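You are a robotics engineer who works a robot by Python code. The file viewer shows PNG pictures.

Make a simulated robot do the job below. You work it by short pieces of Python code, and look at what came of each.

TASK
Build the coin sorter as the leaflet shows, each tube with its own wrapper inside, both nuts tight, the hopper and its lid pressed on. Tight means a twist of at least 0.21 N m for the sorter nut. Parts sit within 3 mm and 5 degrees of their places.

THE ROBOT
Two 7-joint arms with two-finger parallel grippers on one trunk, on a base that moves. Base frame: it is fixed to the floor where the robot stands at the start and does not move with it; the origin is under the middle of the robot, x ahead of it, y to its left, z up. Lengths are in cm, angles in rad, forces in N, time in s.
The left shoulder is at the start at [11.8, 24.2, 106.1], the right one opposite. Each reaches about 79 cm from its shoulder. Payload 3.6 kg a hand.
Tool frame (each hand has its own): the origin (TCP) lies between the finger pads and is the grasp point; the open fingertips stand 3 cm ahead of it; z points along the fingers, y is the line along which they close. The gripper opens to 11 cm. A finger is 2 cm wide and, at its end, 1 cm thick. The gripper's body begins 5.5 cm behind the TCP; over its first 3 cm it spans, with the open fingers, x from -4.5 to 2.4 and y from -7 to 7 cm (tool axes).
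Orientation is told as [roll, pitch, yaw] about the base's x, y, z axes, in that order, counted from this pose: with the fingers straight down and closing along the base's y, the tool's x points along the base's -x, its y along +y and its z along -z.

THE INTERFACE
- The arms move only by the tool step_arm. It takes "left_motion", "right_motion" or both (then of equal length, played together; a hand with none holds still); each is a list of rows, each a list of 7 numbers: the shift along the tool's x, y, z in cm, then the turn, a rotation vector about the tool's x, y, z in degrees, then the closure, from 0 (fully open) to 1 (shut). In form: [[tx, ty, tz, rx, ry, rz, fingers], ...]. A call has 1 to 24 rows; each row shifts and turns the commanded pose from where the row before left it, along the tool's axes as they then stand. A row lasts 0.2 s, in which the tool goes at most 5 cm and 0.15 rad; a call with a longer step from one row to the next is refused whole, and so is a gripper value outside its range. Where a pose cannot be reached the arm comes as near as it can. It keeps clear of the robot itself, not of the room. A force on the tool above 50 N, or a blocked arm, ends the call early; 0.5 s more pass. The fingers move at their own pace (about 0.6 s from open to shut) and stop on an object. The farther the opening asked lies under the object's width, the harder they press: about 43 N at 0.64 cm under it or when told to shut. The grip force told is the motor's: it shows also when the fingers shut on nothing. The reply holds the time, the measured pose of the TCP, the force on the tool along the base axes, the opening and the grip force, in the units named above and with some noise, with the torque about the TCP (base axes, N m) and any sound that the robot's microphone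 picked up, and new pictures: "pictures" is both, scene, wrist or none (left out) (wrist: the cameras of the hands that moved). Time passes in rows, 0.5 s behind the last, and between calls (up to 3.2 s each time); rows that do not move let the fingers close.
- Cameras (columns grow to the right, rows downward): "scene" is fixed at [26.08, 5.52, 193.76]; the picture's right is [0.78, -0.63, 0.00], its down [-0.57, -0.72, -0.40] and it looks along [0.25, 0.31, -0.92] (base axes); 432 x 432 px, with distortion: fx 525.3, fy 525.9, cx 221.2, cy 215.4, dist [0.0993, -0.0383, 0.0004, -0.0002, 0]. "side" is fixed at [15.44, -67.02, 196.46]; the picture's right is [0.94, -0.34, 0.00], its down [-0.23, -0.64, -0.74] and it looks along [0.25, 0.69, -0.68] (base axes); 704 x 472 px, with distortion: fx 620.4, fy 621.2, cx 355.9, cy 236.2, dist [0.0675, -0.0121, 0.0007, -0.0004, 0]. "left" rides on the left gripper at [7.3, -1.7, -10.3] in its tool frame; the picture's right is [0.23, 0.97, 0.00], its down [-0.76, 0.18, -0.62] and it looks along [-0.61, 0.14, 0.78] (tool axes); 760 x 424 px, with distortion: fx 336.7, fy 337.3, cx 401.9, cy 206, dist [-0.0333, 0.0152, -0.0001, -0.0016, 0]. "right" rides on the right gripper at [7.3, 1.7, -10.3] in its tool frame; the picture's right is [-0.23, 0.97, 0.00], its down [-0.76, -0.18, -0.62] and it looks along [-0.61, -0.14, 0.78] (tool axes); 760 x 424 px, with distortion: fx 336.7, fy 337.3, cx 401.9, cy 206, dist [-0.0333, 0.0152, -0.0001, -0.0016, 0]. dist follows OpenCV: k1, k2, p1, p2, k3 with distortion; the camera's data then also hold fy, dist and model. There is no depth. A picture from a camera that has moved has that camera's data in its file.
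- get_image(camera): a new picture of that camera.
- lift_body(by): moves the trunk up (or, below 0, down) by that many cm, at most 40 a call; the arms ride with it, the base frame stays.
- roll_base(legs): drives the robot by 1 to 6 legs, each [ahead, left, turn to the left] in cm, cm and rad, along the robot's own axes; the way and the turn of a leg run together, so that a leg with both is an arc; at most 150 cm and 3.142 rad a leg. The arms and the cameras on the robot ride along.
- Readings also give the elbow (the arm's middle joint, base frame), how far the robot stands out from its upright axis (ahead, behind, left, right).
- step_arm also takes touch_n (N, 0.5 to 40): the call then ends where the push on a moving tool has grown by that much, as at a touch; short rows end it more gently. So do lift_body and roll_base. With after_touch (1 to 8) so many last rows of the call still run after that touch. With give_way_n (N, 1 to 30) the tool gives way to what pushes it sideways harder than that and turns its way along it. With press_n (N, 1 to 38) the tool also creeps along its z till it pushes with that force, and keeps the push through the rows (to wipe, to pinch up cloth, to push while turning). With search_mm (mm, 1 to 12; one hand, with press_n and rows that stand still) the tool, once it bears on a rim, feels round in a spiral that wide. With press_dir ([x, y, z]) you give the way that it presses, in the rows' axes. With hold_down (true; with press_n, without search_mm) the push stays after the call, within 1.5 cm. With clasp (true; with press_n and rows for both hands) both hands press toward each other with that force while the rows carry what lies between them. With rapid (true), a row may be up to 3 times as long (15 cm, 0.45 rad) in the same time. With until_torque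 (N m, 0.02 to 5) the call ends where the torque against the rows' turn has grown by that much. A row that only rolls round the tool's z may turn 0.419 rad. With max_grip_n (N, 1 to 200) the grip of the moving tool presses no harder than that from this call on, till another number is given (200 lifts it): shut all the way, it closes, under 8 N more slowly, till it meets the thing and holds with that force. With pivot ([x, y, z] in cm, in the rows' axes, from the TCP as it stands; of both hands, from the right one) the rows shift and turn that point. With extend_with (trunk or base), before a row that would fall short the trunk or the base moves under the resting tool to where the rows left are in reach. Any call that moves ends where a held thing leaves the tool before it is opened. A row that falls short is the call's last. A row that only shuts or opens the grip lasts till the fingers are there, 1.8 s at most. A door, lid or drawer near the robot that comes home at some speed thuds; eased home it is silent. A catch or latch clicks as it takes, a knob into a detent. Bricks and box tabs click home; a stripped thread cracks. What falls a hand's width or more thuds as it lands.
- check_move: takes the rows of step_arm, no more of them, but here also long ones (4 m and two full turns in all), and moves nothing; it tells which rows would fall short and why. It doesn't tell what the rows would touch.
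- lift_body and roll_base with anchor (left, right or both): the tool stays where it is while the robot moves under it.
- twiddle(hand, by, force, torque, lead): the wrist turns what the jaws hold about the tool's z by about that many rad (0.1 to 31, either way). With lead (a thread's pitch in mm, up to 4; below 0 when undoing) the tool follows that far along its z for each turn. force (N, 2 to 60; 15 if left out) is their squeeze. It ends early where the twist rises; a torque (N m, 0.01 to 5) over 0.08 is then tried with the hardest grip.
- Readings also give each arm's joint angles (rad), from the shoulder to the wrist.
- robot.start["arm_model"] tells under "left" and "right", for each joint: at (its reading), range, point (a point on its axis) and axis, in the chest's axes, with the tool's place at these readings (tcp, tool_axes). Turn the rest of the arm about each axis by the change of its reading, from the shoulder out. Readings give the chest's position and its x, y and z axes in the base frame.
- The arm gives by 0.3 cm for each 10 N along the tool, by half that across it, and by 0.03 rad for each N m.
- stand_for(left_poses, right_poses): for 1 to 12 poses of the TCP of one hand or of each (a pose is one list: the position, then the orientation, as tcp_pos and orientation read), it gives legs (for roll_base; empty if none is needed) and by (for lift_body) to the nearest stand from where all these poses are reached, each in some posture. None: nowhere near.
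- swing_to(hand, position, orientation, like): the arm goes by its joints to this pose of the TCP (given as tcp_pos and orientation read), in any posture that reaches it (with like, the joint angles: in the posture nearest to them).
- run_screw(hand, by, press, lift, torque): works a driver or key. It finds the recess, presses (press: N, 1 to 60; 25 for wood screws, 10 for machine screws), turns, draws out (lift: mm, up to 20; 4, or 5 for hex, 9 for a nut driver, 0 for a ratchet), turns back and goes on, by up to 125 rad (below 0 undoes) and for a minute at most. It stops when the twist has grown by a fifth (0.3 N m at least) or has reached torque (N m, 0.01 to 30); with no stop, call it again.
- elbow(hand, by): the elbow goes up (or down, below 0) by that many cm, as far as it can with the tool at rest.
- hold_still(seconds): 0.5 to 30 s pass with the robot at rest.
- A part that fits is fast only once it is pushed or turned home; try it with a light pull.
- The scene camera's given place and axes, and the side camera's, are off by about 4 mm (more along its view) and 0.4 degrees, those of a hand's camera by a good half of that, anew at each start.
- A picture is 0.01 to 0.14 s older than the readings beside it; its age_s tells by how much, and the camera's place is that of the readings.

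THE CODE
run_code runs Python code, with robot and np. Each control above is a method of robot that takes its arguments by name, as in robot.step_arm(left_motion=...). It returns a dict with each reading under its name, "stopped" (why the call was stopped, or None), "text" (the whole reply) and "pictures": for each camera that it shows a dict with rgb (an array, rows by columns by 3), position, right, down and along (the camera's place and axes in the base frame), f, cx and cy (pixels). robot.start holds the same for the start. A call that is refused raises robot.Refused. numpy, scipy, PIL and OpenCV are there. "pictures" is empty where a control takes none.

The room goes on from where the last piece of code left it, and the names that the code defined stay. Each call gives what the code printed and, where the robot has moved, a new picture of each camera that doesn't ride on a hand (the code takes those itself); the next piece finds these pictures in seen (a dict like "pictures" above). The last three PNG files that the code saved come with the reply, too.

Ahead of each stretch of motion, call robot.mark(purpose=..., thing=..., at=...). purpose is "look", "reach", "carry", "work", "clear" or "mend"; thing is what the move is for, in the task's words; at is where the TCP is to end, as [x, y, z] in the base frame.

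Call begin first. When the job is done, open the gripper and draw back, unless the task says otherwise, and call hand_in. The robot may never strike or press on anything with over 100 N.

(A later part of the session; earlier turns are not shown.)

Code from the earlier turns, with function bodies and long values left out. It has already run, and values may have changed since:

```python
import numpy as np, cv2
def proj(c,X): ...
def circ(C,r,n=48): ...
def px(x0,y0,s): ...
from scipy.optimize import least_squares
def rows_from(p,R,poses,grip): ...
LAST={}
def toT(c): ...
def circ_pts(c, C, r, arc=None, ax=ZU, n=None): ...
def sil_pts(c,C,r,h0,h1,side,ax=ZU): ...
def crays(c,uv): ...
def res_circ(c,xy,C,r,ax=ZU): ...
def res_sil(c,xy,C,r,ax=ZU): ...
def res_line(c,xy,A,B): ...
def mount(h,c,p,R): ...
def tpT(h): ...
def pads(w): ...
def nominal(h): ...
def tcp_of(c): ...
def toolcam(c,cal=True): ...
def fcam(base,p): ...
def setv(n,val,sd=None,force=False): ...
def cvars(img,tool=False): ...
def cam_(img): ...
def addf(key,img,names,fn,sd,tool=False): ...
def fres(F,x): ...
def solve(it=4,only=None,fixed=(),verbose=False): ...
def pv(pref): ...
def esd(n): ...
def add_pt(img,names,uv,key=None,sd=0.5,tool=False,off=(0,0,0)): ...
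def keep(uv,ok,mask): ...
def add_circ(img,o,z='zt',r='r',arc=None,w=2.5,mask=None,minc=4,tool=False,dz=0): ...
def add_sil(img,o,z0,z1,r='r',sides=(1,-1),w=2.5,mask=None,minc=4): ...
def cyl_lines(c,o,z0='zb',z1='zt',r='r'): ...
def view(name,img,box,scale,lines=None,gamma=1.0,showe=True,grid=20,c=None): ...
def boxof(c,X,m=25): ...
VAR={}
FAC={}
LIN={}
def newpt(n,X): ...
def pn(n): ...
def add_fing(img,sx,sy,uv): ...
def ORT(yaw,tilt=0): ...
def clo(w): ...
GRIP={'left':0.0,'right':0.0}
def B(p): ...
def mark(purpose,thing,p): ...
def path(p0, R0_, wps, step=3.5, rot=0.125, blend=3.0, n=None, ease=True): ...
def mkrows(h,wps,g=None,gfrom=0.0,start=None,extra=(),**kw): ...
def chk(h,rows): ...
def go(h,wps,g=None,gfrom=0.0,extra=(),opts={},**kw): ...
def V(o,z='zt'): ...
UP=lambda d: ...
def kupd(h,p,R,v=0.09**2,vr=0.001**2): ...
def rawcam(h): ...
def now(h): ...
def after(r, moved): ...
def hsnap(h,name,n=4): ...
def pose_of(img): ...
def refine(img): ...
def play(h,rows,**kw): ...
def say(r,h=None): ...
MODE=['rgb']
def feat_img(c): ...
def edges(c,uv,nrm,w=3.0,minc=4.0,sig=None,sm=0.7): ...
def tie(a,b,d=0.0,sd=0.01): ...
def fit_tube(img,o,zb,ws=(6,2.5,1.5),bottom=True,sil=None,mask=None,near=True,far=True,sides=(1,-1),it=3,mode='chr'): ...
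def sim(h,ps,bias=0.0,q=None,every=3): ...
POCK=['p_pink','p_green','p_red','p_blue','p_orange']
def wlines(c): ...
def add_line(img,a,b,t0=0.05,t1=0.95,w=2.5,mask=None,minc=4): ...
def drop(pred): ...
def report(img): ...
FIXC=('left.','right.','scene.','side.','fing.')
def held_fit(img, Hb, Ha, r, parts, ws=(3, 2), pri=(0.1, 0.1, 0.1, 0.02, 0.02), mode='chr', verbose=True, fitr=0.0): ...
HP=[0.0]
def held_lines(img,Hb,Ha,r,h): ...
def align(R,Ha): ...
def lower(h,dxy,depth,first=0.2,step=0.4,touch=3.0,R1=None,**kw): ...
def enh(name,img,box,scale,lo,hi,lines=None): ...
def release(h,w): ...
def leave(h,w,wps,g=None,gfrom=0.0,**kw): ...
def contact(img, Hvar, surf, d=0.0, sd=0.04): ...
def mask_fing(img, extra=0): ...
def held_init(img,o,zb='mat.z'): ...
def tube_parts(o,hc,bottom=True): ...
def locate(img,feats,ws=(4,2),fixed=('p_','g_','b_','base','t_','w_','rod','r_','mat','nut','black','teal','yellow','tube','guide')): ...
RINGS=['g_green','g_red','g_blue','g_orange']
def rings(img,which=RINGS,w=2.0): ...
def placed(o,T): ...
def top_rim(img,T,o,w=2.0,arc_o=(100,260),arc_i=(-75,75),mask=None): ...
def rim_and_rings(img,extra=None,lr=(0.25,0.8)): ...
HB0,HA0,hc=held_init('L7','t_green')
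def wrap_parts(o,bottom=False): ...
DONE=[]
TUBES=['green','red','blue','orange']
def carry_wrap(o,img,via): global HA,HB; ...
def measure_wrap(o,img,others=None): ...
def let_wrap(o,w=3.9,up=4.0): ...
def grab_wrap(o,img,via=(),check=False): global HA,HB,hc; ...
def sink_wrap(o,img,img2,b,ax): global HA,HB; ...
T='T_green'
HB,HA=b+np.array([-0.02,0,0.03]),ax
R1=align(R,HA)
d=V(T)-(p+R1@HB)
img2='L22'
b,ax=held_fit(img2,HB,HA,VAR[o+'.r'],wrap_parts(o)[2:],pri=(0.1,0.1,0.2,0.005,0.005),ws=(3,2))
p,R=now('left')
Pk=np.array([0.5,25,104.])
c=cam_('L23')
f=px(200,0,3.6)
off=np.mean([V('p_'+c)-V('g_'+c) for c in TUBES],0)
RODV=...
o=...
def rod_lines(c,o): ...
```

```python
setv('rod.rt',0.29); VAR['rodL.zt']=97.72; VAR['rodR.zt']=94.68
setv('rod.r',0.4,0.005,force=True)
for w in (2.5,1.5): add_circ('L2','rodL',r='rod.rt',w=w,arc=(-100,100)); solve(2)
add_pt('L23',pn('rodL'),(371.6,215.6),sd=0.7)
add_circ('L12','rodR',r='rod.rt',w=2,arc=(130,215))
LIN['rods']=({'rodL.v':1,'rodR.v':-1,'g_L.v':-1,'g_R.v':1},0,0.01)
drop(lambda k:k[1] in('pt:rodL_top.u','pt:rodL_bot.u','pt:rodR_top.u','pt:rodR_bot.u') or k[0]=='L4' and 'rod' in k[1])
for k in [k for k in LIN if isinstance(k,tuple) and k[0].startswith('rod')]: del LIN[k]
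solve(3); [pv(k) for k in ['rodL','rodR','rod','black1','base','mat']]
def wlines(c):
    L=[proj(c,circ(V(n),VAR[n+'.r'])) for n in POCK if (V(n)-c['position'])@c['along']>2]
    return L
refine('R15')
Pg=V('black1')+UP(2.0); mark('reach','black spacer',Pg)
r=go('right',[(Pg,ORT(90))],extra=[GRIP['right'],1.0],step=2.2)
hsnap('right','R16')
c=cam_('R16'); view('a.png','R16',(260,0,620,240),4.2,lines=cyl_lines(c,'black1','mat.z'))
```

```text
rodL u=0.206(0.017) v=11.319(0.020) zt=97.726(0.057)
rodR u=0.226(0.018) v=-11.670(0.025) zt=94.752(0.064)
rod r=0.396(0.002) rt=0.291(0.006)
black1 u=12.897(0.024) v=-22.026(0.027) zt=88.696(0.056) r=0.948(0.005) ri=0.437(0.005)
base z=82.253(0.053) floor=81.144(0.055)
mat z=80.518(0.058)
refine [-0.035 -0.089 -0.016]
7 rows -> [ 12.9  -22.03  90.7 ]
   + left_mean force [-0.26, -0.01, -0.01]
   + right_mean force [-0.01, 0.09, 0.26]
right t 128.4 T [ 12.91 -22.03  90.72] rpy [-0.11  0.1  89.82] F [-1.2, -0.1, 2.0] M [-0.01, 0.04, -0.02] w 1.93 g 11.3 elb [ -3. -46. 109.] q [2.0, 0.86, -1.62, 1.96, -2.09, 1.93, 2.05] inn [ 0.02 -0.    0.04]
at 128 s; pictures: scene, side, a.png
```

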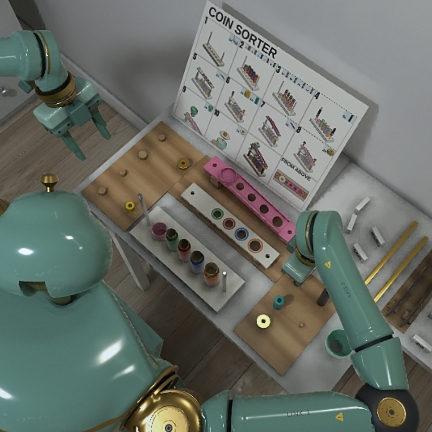

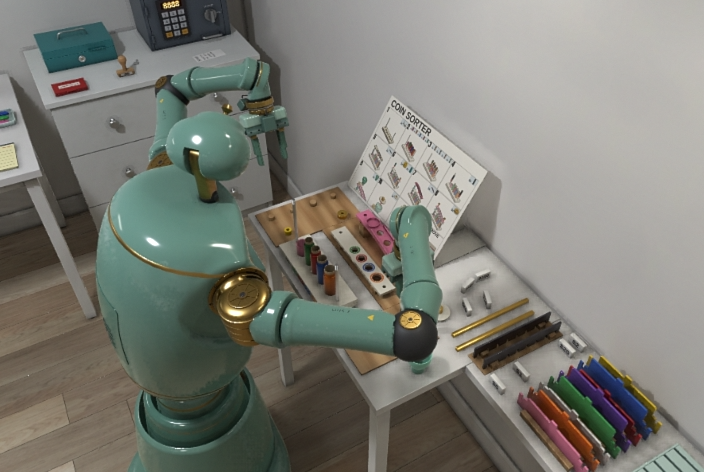

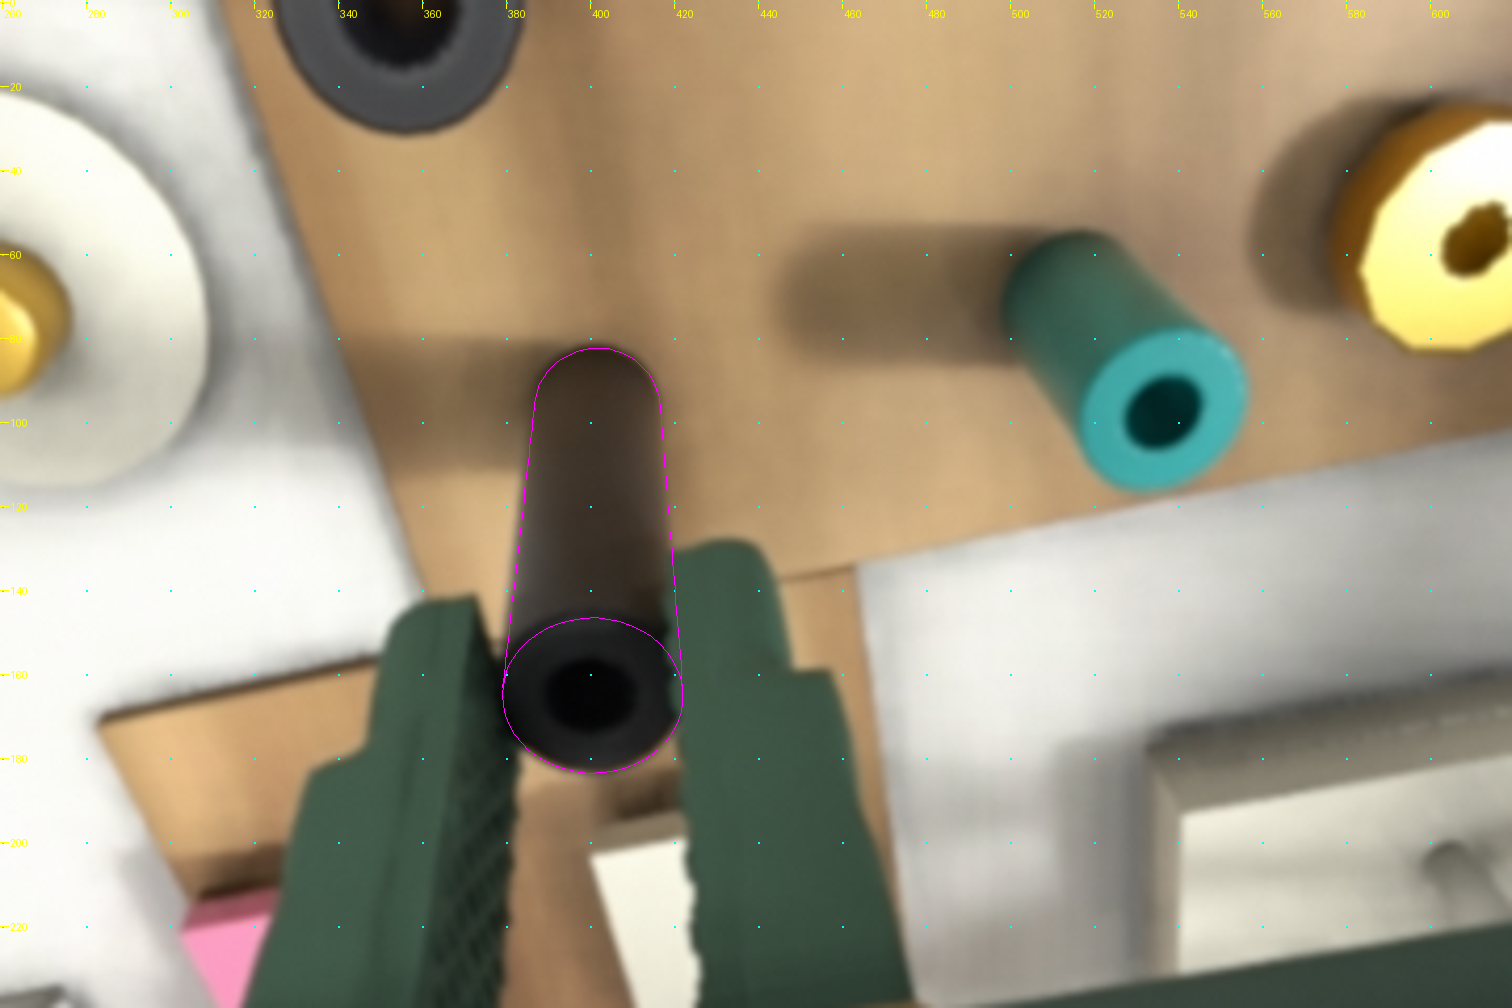

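```python
f=px(260,0,4.2)
add_pt('R16',pn('b_FR'),f(1183,813),sd=0.8); add_pt('R16',pn('matM_FR'),f(97,724),sd=0.8)
for w in (3,1.5):
    add_circ('R16','teal',r='ri',w=w); MODE[0]='chr'; add_circ('R16','teal',arc=(80,280),w=w); MODE[0]='rgb'; add_circ('R16','black2',r='ri',w=w); solve(2,only=lambda k:k[0]=='R16',fixed=FIXC+('black','b_','mat'))
solve(2); report('R16'); pv('teal')
def spacer_parts(hc,ri,sil=(0.4,5.0),bottom=True): return [('sil',*sil,(1,-1)),('circ',hc,None,ri)]+([('circ',0.0,(-70,70))] if bottom else [])
HB0,HA0,hc=held_init('R16','black1'); HP[0]=hc-0.5
HB,HA=held_fit('R16',HB0,HA0,VAR['black1.r'],spacer_parts(hc,VAR['black1.ri']),pri=(0.2,0.2,0.01,0.015,0.015),mode='rgb',fitr=0.05); print(HB0,HA0,HB,HA,hc)
refine('R16')
p0,R_0=now('right'); Rp=align(ORT(90),HA); Ph=V('rodL')+UP(1.0)-Rp@HB
mark('carry','black spacer',Ph-UP(16.4))
r=go('right',[(p0+UP(7),R_0),(np.array([7,-1,108.]),ORT(90)),(Ph+[0.6,-1,1.5],Rp),(Ph,Rp)],blend=4)
hsnap('right','R17'); hsnap('left','L24')
c=cam_('R17'); view('a.png','R17',(200,0,560,240),4.2,lines=held_lines('R17',HB,HA,VAR['black1.r'],hc)+rod_lines(c,'rodL'),gamma=0.8)
view('b.png','L24',(300,150,480,280),8,lines=rod_lines(cam_('L24'),'rodL'),gamma=0.8)
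```

```text
R16 {'pt:b_FR.u': (2, 0.03, 0.2), 'pt:matM_FR.u': (2, 0.16, 0.21), 'c:teal:zt:ri': (25, 0.07, 0.1), 'c:teal:zt:r': (31, -0.06, 0.14), 'c:black2:zt:ri': (16, 0.24, 0.46)}
teal u=5.883(0.026) v=-22.015(0.032) zt=84.802(0.084) r=0.986(0.006) ri=0.445(0.004)
held: d [ 0.023 -0.037 -0.002] tilt deg [ 0.1  -0.09] r 0.957 res [('sil', -0.01, 0.16), ('sil', -0.05, 0.24), ('circ', 0.36, 0.41), ('circ', 0.02, 0.18)]
[ 0.01291294  0.03928531 10.20992111] [ 0.00110413 -0.00191142 -0.99999756] [3.55505547e-02 2.74934370e-03 1.02079515e+01] [-5.56866740e-04 -3.50044646e-03 -9.99993718e-01] 8.190172393791272
refine [0.011 0.018 0.001]
15 rows -> [  0.17  11.34 108.93]
right t 132.4 T [9.000e-02 1.136e+01 1.089e+02] rpy [-0.15  0.25 90.15] F [-0.2, 0.5, 0.0] M [-0.01, 0.01, -0.02] w 1.93 g 11.8 elb [  1. -16. 121.] q [2.35, -0.17, -1.33, 1.44, -1.88, 2.22, 2.49] inn [-0.11  0.02 -0.04]
at 132 s; pictures: scene, side, a.png, b.png
```

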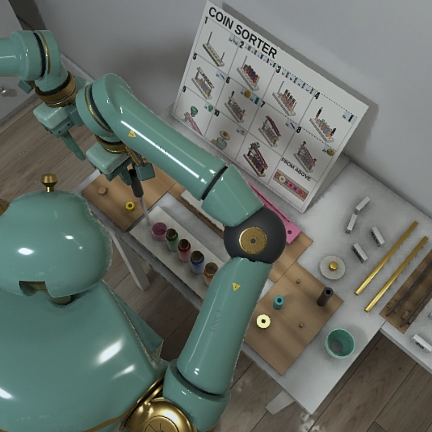

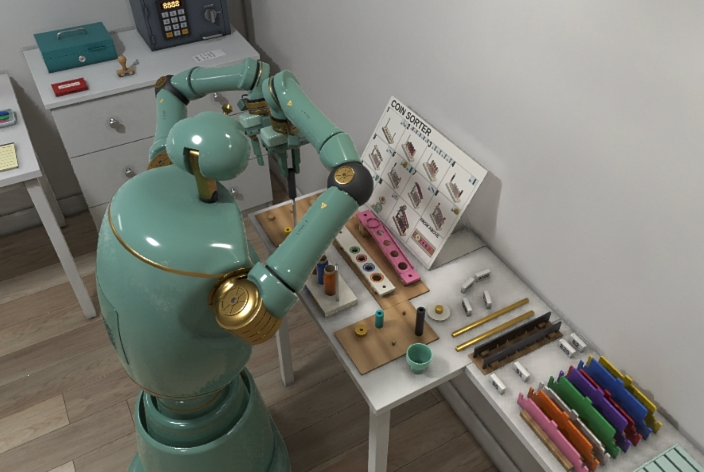

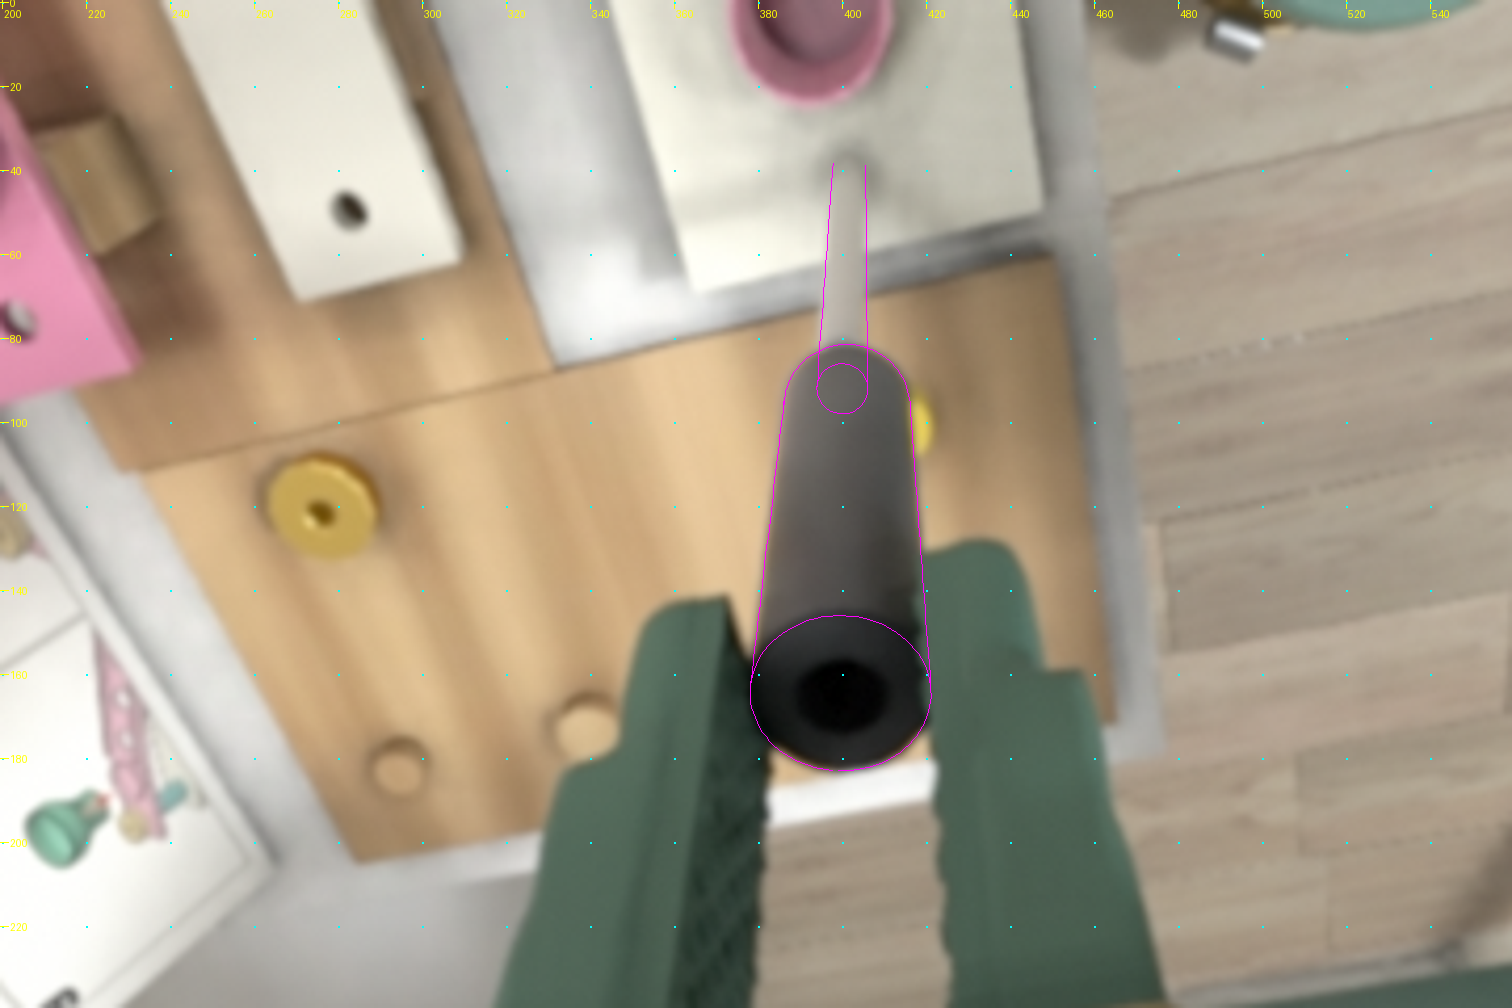

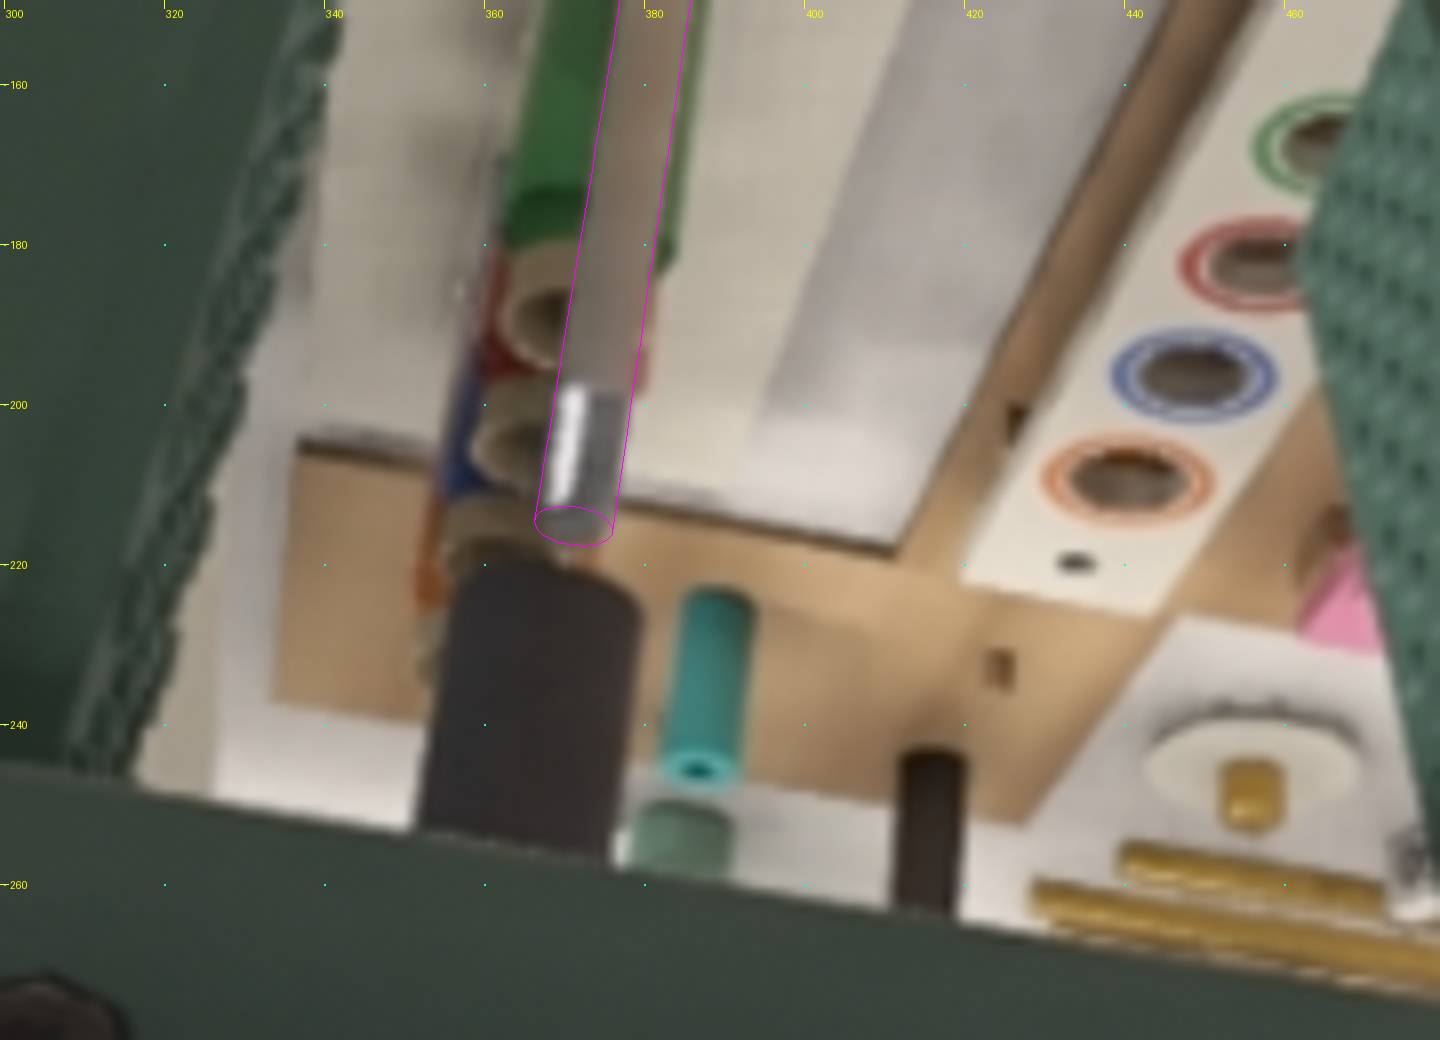

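```python
f=px(200,0,4.2)
for n,XY in dict(nut1=(320,514),b_FL=(692,294),b_NL=(1045,211),r_L=(19,321)).items(): add_pt('R17',pn(n),f(*XY),sd=0.7)
for w in (3,1.5):
    add_circ('R17','g_L',w=w); add_sil('R17','rodL',88,95,r='rod.r',w=w); add_line('R17','b_FL','b_FR',0.02,0.3,w=w); add_line('R17','b_NL','b_NR',0.02,0.25,w=w); add_line('R17','b_FL','b_NL',0.03,0.38,w=w)
    solve(2,only=lambda k:k[0]=='R17',fixed=FIXC+('g_','b_','nut','r_','rod'))
def relook(img):
    f=px(200,0,3.6)
    for w in (3,1.5):
        add_circ(img,'g_L',w=w); add_circ(img,'yellow',r='ri',w=w); rings(img,RINGS[2:],w); add_sil(img,'rodL',85,95,r='rod.r',w=w)
        solve(2,only=lambda k:k[0]==img,fixed=FIXC+('g_','b_','yellow','nut','r_','rod'))
relook('L24'); solve(2); report('R17'); report('L24')
b,ax=held_fit('R17',HB,HA,0.957,spacer_parts(hc,VAR['black1.ri']),pri=(0.2,0.2,0.01,0.015,0.015),mode='rgb',fitr=0.05)
p,R=pose_of('R17'); print(b,'bottom - rod',(p+R@b-V('rodL')).round(3),'axis',(R@ax).round(4))
def world_cyl(img,X,r,parts,pri=(0.3,0.05,0.3),ws=(4,2),mode='rgb'):
    # fit a held upright cylinder in another camera's picture
    c=cam_(img); x=np.zeros(4); MODE[0]=mode; mk=mask_fing(img)
    for w in ws:
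        D=[]
        for pt in parts:
            if pt[0]=='sil':
                for s in pt[3]: uv,nr=sil_pts(c,X+x[:3],r+x[3],pt[1],pt[2],s); D.append((pt,crays(c,keep(*edges(c,uv,nr,w),mk))))
            else: uv,nr=circ_pts(c,X+x[:3]+UP(pt[1]),r+x[3],pt[2]); D.append((pt,crays(c,keep(*edges(c,uv,nr,w),mk))))
        F=lambda x:np.r_[np.concatenate([(res_sil(c,xy,X+x[:3],r+x[3]) if pt[0]=='sil' else res_circ(c,xy,X+x[:3]+UP(pt[1]),r+x[3]))/esd(len(xy)) for pt,xy in D]),x/np.r_[pri,0.05]]
        x=least_squares(F,x,loss='soft_l1').x
    MODE[0]='rgb'; return X+x[:3],r+x[3]
X,rr=world_cyl('L24',p+R@b,0.98,[('sil',0.3,2.0,(1,-1)),('circ',0,(-70,70))],pri=(0.3,0.3,0.03)); print('left view',(X-V('rodL')).round(3),rr)
```

```text
R17 {'pt:nut1.u': (2, 0.27, 0.41), 'pt:b_FL.u': (2, 0.27, 0.43), 'pt:b_NL.u': (2, -0.47, 0.49), 'pt:r_L.u': (2, -0.05, 0.24), 'c:g_L:zt:r': (16, -0.42, 0.45), 's:rodL:rod.r:1': (11, 0.17, 0.43), 's:rodL:rod.r:-1': (12, 0.12, 0.41), 'l:b_FL:b_FR': (20, -0.14, 0.17), 'l:b_NL:b_NR': (12, 0.05, 0.1), 'l:b_FL:b_NL': (9, -0.0, 0.07)}
L24 {'c:g_L:zt:r': (16, -0.2, 0.21), 'c:yellow:zt:ri': (16, -0.06, 0.09), 'c:g_blue:zt:ro': (31, 0.57, 0.8), 'c:g_orange:zt:ro': (33, 0.51, 0.75), 's:rodL:rod.r:1': (40, 0.19, 0.2), 's:rodL:rod.r:-1': (40, 0.17, 0.43)}
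held: d [-0.016  0.008 -0.003] tilt deg [-0.06 -0.09] r 0.96 res [('sil', 0.01, 0.15), ('sil', 0.0, 0.15), ('circ', 0.68, 0.39), ('circ', -0.04, 0.15)]
[ 0.01978922  0.01053296 10.20530827] bottom - rod [-0.147 -0.068  0.887] axis [0.0031 0.0045 1.    ]
left view [-0.135 -0.004  0.886] 0.9624708439553893
at 132 s; pictures: none, as the robot has not moved
```

```python
drop(lambda k:k[0]=='L24' and 'g_blue' in k[1] or k[0]=='L24' and 'g_orange' in k[1])
refine('R17'); HB,HA=b,ax; p,R=now('right'); R1=align(R,HA); d=V('rodL')-(p+R1@HB)+[-0.005,-0.012,0]; print(d)
def lower2(h,dxy,zs,touch,R1=None,**kw):
    p,R=now(h); R1=R if R1 is None else R1
    r=play(h,rows_from(p,R,[(p+[dxy[0],dxy[1],-z],R1) for z in zs],GRIP[h]),touch_n=touch,**kw); print('went',(now(h)[0]-p).round(2)); return r
tot=(p+R@HB)[2]-VAR['base.z']
zs=np.r_[0.2,0.5,0.8,1.1,1.5,np.linspace(2,tot-0.8,14),tot-0.4,tot-0.1,tot+0.2]
r=lower2('right',d[:2],zs,4.5,R1)
p,R=now('right'); print('bottom',p+R@HB)
hsnap('right','R18'); hsnap('left','L25')
c=cam_('R18'); view('a.png','R18',(200,0,560,260),4.2,lines=held_lines('R18',HB,HA,VAR['black1.r'],hc)+rod_lines(c,'rodL'),gamma=0.8)
view('b.png','L25',(280,40,520,280),5,lines=rod_lines(cam_('L25'),'rodL'),gamma=0.8)
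```

```text
refine [-0.04  -0.04  -0.067]
[ 0.1111695   0.01096279 -0.88732551]
   + stopped in row 22 (right hand) the force on the tool changed by as much as was asked; the commanded pose now lies on the row's line, as far along as the tool got
   STOPPED stopped in row 22 (right hand): the force on the tool changed by as much as was asked; the commanded pose now lies on the row's line, as far along as the tool got
right t 140.4 T [ 0.2  11.32 92.56] rpy [-0.49  0.   90.28] F [-0.1, 0.3, 0.5] M [0.01, -0.01, 0.01] w 1.93 g 11.6 elb [  5. -17. 110.] q [2.0, -0.15, -1.51, 1.7, -2.07, 1.95, 2.78] inn [-0.11  0.02 -0.04]
went [  0.15  -0.   -16.27]
bottom [ 0.27443796 11.29553427 82.3566567 ]
at 140 s; pictures: scene, side, a.png, b.png
```

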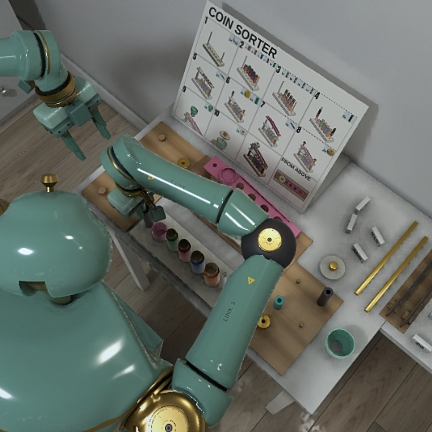

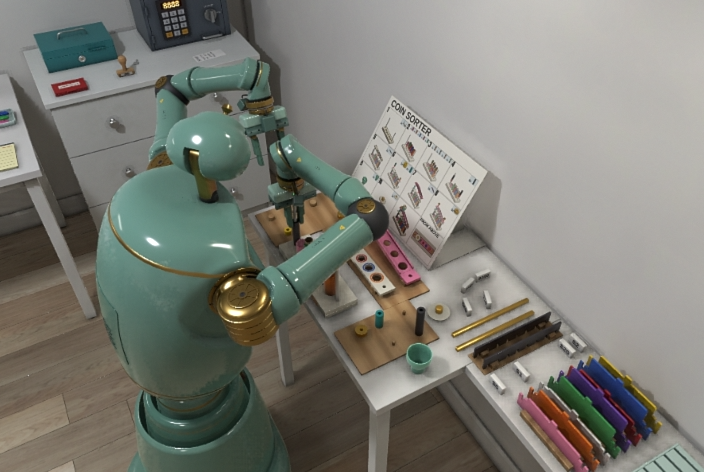

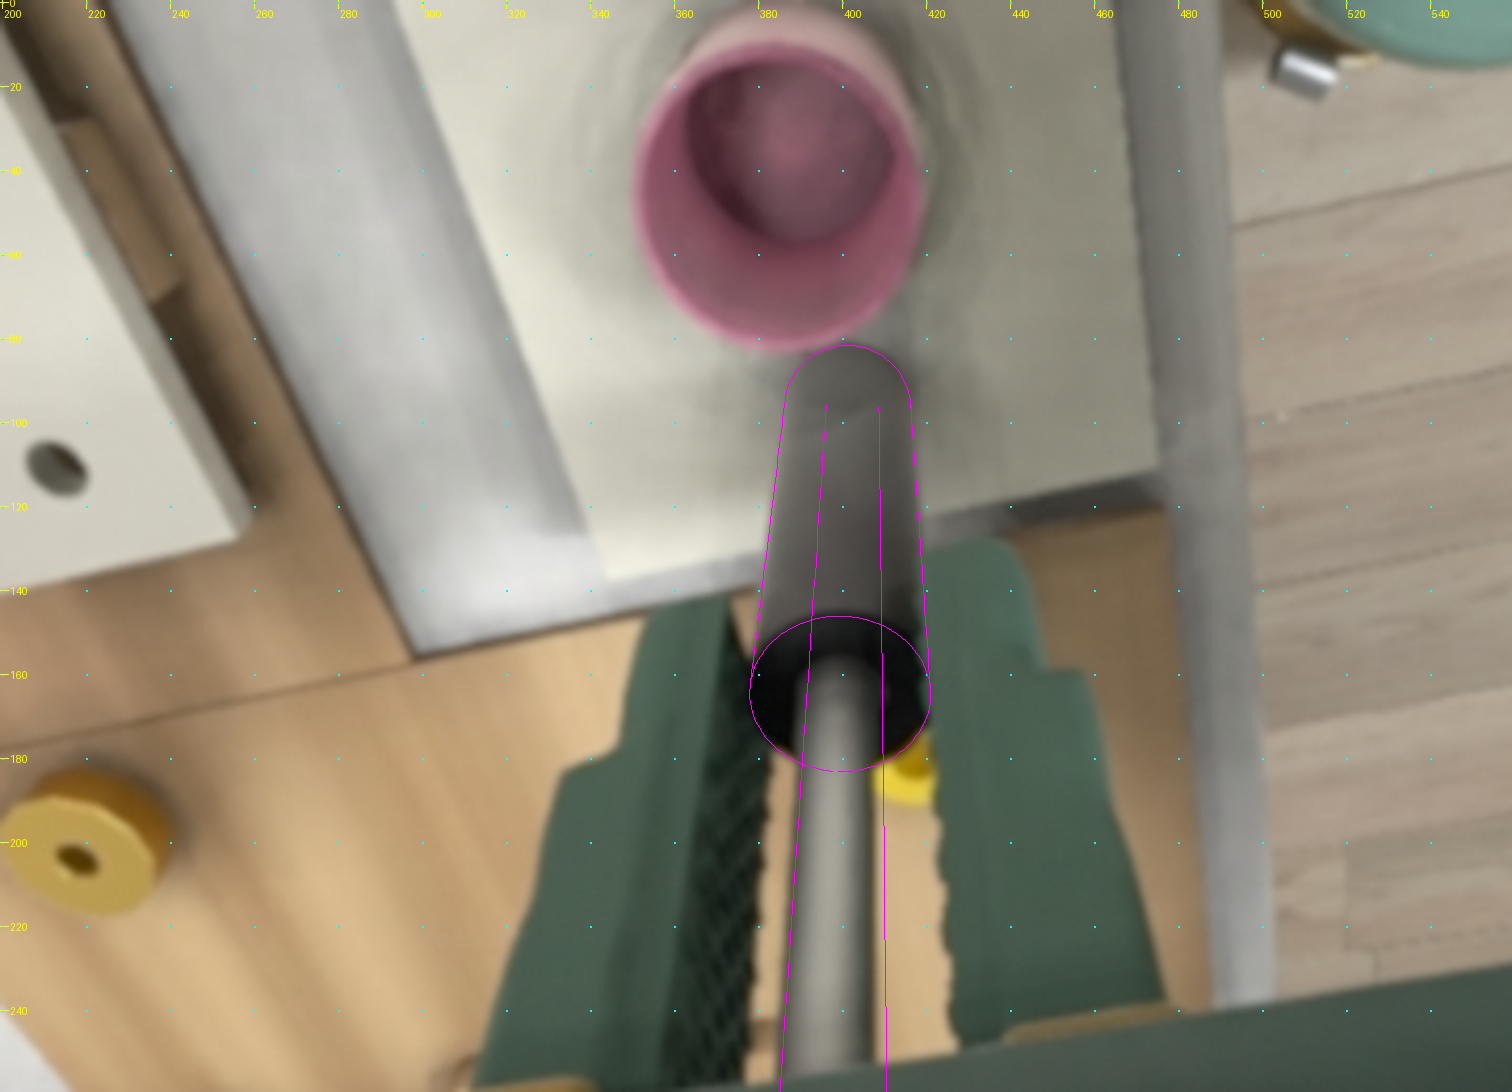

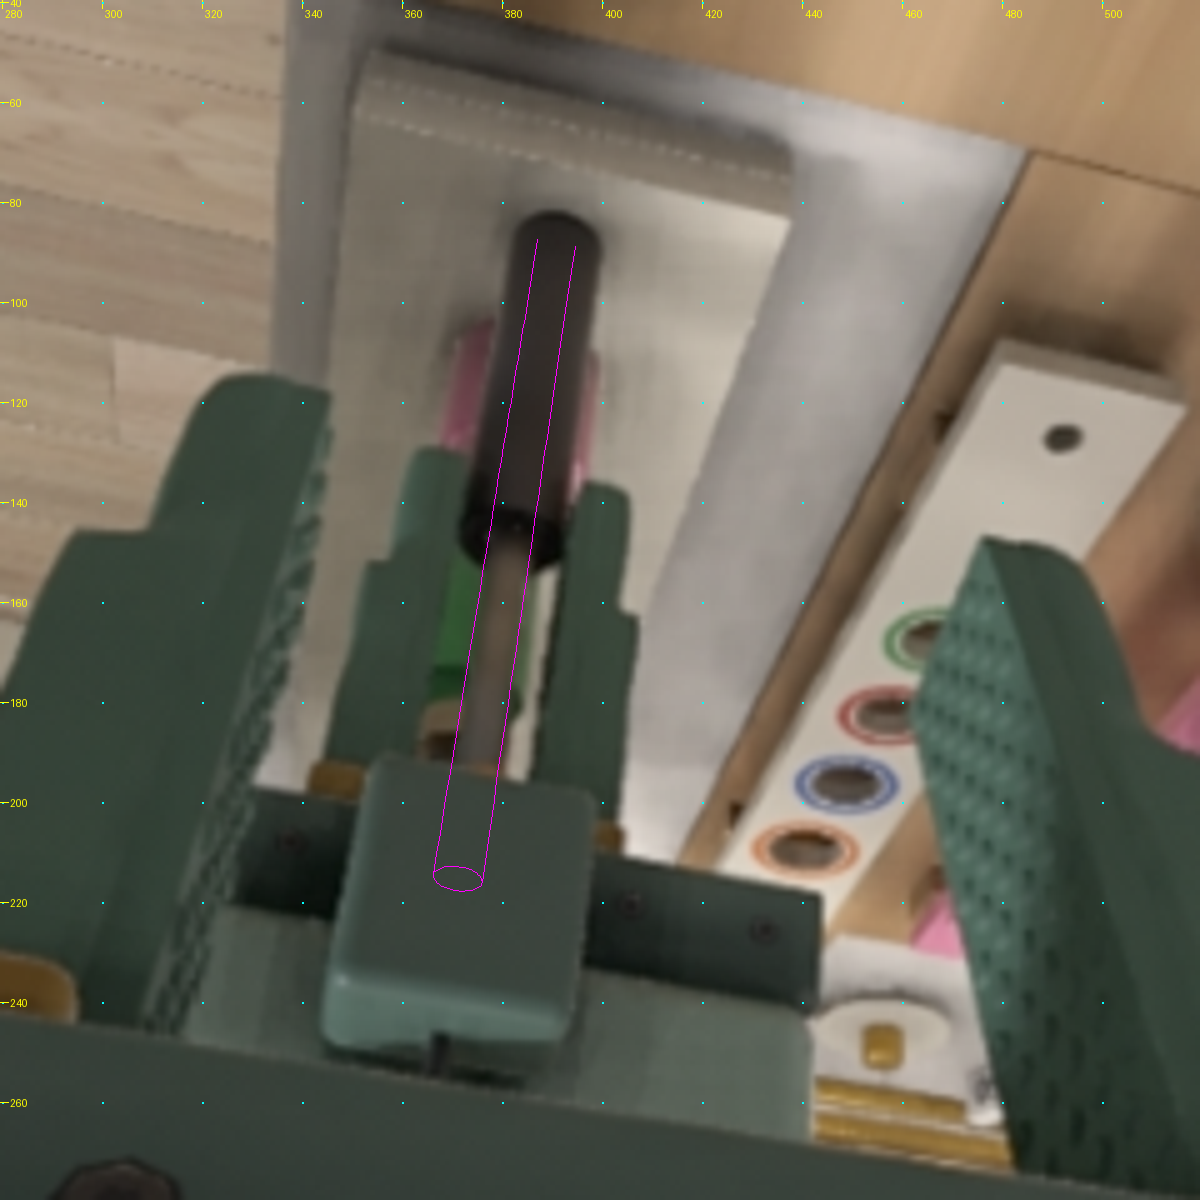

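```python
p,R=now('right')
mark('clear','black spacer',p+[0,-4,5])
r=leave('right',3.5,[(p+UP(4),R),(p+[0.1,-4,5.5],ORT(90))],step=3,blend=2.5)
Pg=V('black2')+UP(1.7); mark('reach','black spacer',Pg)
r=go('right',[(np.array([9,-10,98.5]),ORT(90)),(Pg+UP(5.5),ORT(90)),(Pg,ORT(90))],extra=[GRIP['right'],1.0],blend=4)
hsnap('right','R19')
for w in (4,1.5):
    add_circ('R19','teal',r='ri',w=w); MODE[0]='chr'; add_circ('R19','teal',arc=(80,280),w=w); MODE[0]='rgb'; solve(2,only=lambda k:k[0]=='R19',fixed=FIXC+('teal',))
report('R19')
HB0,HA0,hc=held_init('R19','black2'); HP[0]=hc-0.5
HB,HA=held_fit('R19',HB0,HA0,0.96,spacer_parts(hc,0.46),pri=(0.2,0.2,0.01,0.015,0.015),mode='rgb',fitr=0.05,ws=(4,2,1.5)); print(HB0,HA0,HB,HA,hc)
refine('R19')
view('b.png','R19',(260,0,620,240),4.2,lines=held_lines('R19',HB,HA,0.96,hc))
assert 1.7<LAST['right_gripper_width']<2.1
p0,R_0=now('right'); Rp=align(ORT(90),HA); Ph=V('rodR')+UP(1.0)-Rp@HB
mark('carry','black spacer',Ph-UP(13.5))
r=go('right',[(p0+UP(8),R_0),(Ph+[2,-3,1.8],Rp),(Ph,Rp)],blend=4)
hsnap('right','R20')
c=cam_('R20'); view('a.png','R20',(200,0,560,240),4.2,lines=held_lines('R20',HB,HA,0.96,hc)+rod_lines(c,'rodR'),gamma=0.8)
```

```text
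5 rows -> [ 0.3   7.32 98.06]
right t 142.3 T [ 0.38  7.32 98.11] rpy [ 0.18 -0.28 89.77] F [-0.1, -0.6, 0.5] M [0.0, -0.05, 0.01] w 3.52 g 0.0 elb [  5. -21. 114.] q [2.09, -0.02, -1.42, 1.78, -1.98, 2.04, 2.73] inn [0.13 0.01 0.08]
17 rows -> [ 12.91 -28.49  90.41]
   + left_mean force [0.11, 0.04, 0.11]
   + right_mean force [0.08, 0.19, -0.22]
right t 147.1 T [ 12.88 -28.49  90.47] rpy [-0.17  0.28 90.26] F [-0.8, 1.1, 1.0] M [-0.01, 0.0, -0.01] w 1.94 g 12.2 elb [ -6. -50. 109.] q [2.04, 1.02, -1.68, 1.97, -2.09, 1.92, 1.88] inn [-0.04  0.    0.08]
R19 {'c:teal:zt:ri': (21, -0.28, 0.36), 'c:teal:zt:r': (25, -0.25, 0.32)}
held: d [ 0.03  -0.033 -0.002] tilt deg [0.36 0.99] r 0.962 res [('sil', 0.04, 0.07), ('sil', -0.08, 0.53), ('circ', 0.15, 0.32), ('circ', 0.02, 0.18)]
[-0.06705959 -0.10800066 10.04061256] [ 0.0044963  -0.00240748 -0.99998699] [-0.03705308 -0.14070996 10.03879099] [-0.00180816  0.01487848 -0.99988767] 8.190273718721414
refine [-0.096 -0.023  0.083]
11 rows -> [  0.23 -11.73 105.8 ]
right t 149.6 T [  0.36 -11.69 105.78] rpy [8.400e-01 2.000e-02 8.986e+01] F [0.4, -0.8, -1.1] M [0.02, 0.0, 0.01] w 1.94 g 12.0 elb [ -0. -40. 118.] q [2.28, 0.59, -1.33, 2.12, -1.78, 2.2, 2.43] inn [ 0.16  0.06 -0.03]
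at 150 s; pictures: scene, side, b.png, a.png
```

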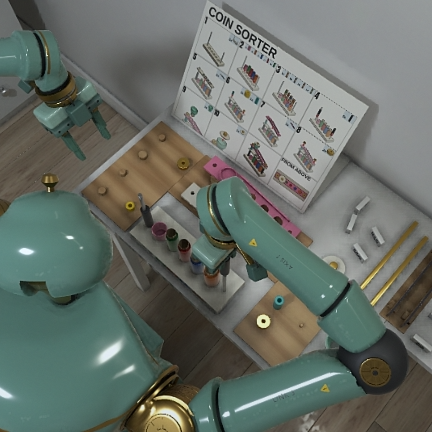

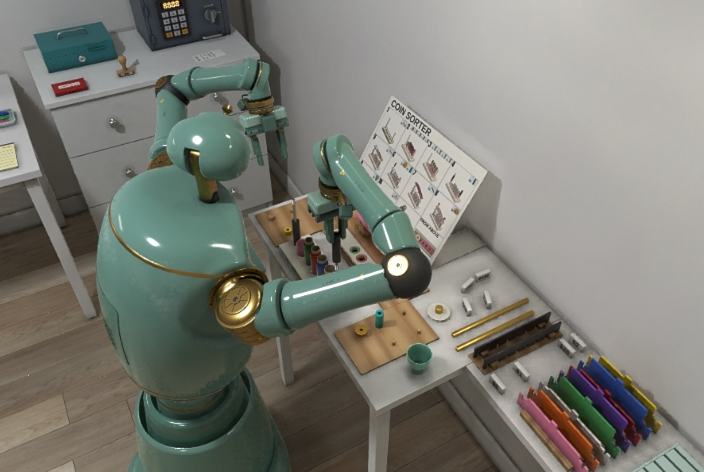

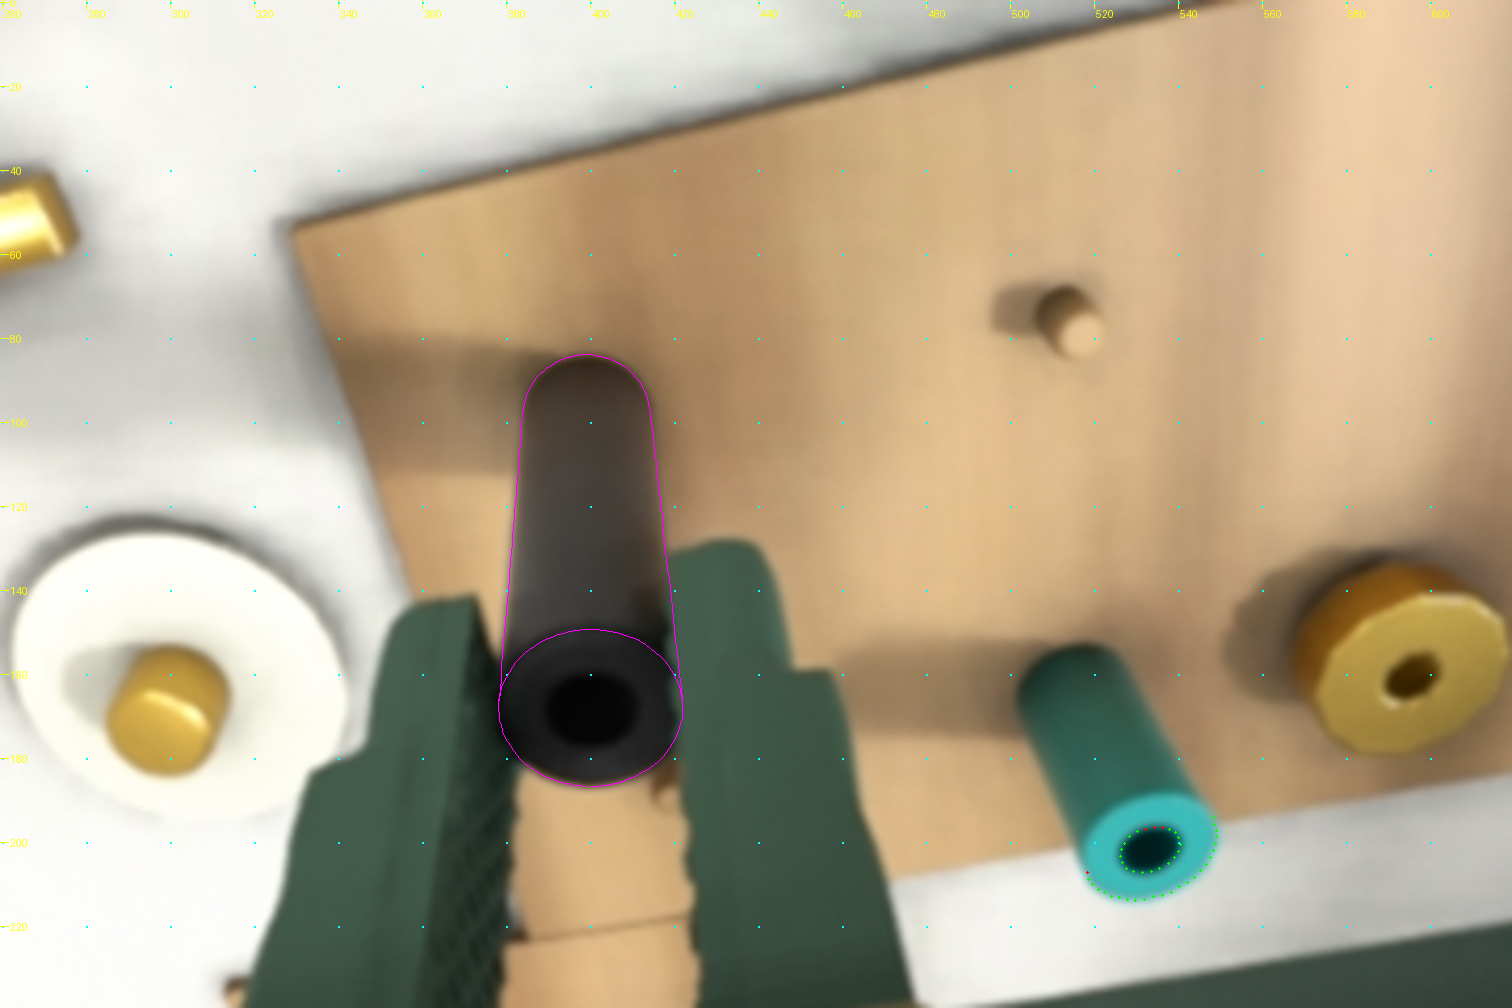

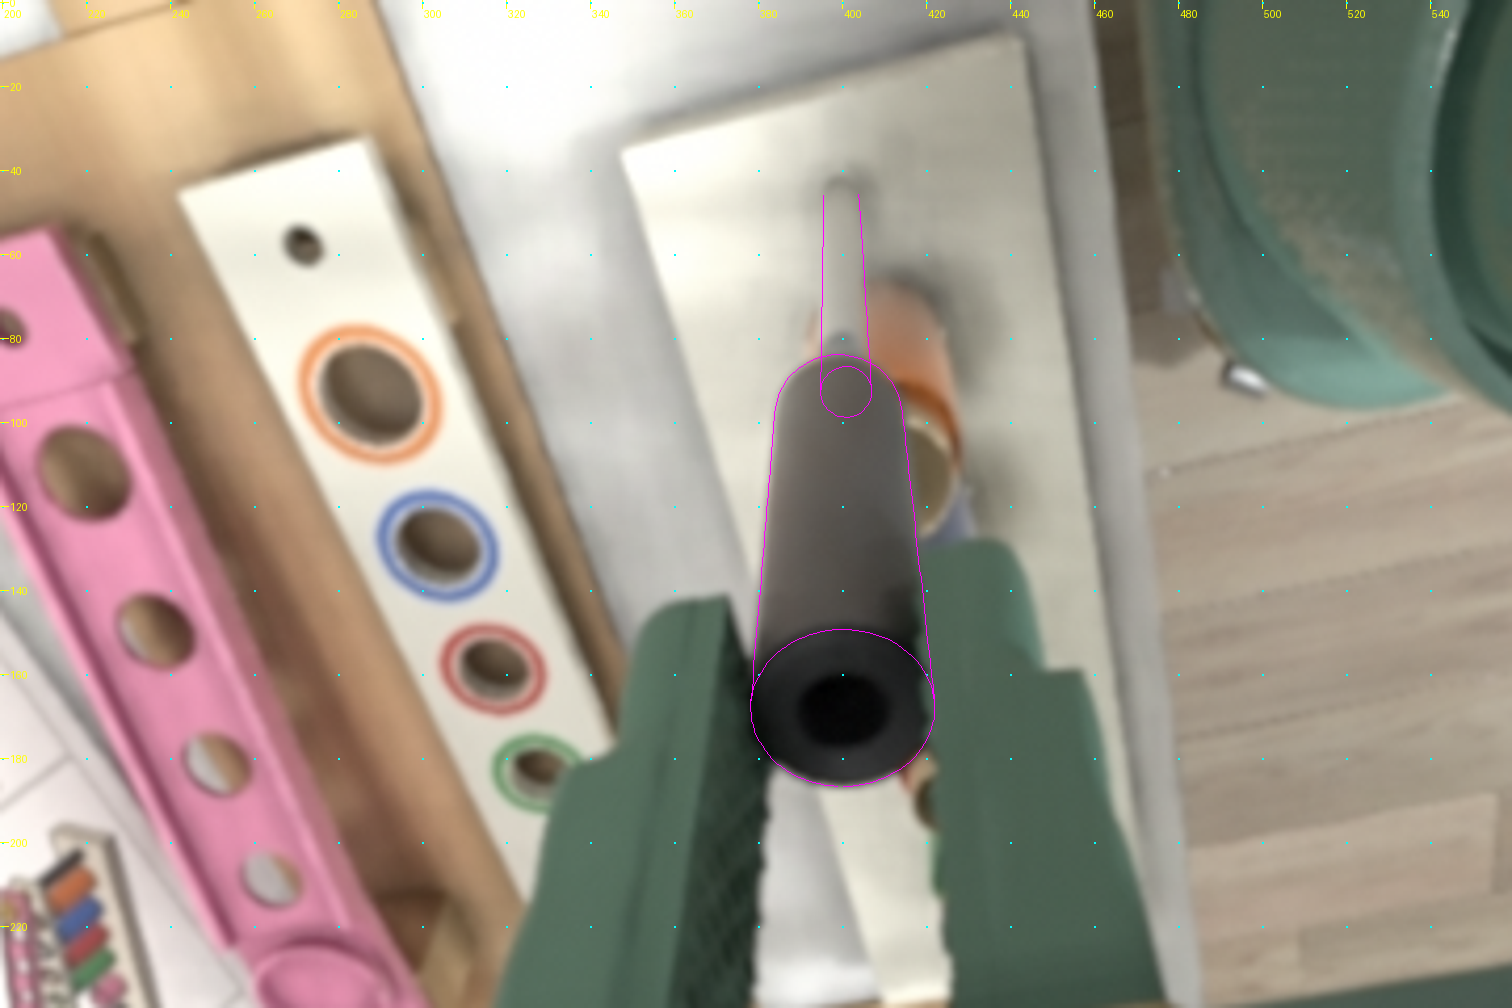

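```python
f=px(200,0,4.2)
add_pt('R20',pn('b_FR'),f(620,153),sd=0.7)
for w in (3,1.5):
    rings('R20',w=w); add_circ('R20','g_R',w=w); mk=mask_fing('R20'); add_line('R20','b_FL','b_FR',0.55,0.98,w=w,mask=mk); add_line('R20','b_NL','b_NR',0.3,0.98,w=w,mask=mk); add_line('R20','b_FR','b_NR',0.03,0.4,w=w)
    solve(2,only=lambda k:k[0]=='R20',fixed=FIXC+('g_','b_'))
solve(2); report('R20')
b,ax=held_fit('R20',HB,HA,0.96,spacer_parts(hc,0.46),pri=(0.2,0.2,0.01,0.015,0.015),mode='rgb',fitr=0.05,ws=(3,2,1.5))
p,R=pose_of('R20'); print(b,'bottom - rod',(p+R@b-V('rodR')).round(3),'axis',(R@ax).round(4)); pv('rodR')
c=cam_('R20'); view('a.png','R20',(370,25,430,115),12,lines=held_lines('R20',b,ax,0.96,hc)+rod_lines(c,'rodR'),gamma=1.3)
```

```text
R20 {'pt:b_FR.u': (2, -0.36, 0.66), 'c:g_green:zt:ro': (13, 0.1, 0.24), 'c:g_red:zt:ro': (38, 0.17, 0.25), 'c:g_blue:zt:ro': (42, 0.19, 0.22), 'c:g_orange:zt:ro': (48, 0.14, 0.16), 'c:g_R:zt:r': (16, -0.2, 0.25), 'l:b_FL:b_FR': (34, -0.02, 0.24), 'l:b_NL:b_NR': (36, 0.04, 0.09), 'l:b_FR:b_NR': (11, -0.05, 0.1)}
held: d [-0.073  0.036 -0.001] tilt deg [-0.45 -0.22] r 0.998 res [('sil', -0.03, 0.08), ('sil', 0.17, 0.71), ('circ', 0.12, 0.25), ('circ', 0.07, 0.23)]
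[-0.10995509 -0.10504769 10.03827272] bottom - rod [0.076 0.12  0.994] axis [ 0.0037 -0.0061  1.    ]
rodR u=0.225(0.018) v=-11.676(0.023) zt=94.768(0.061)
at 150 s; pictures: a.png
```

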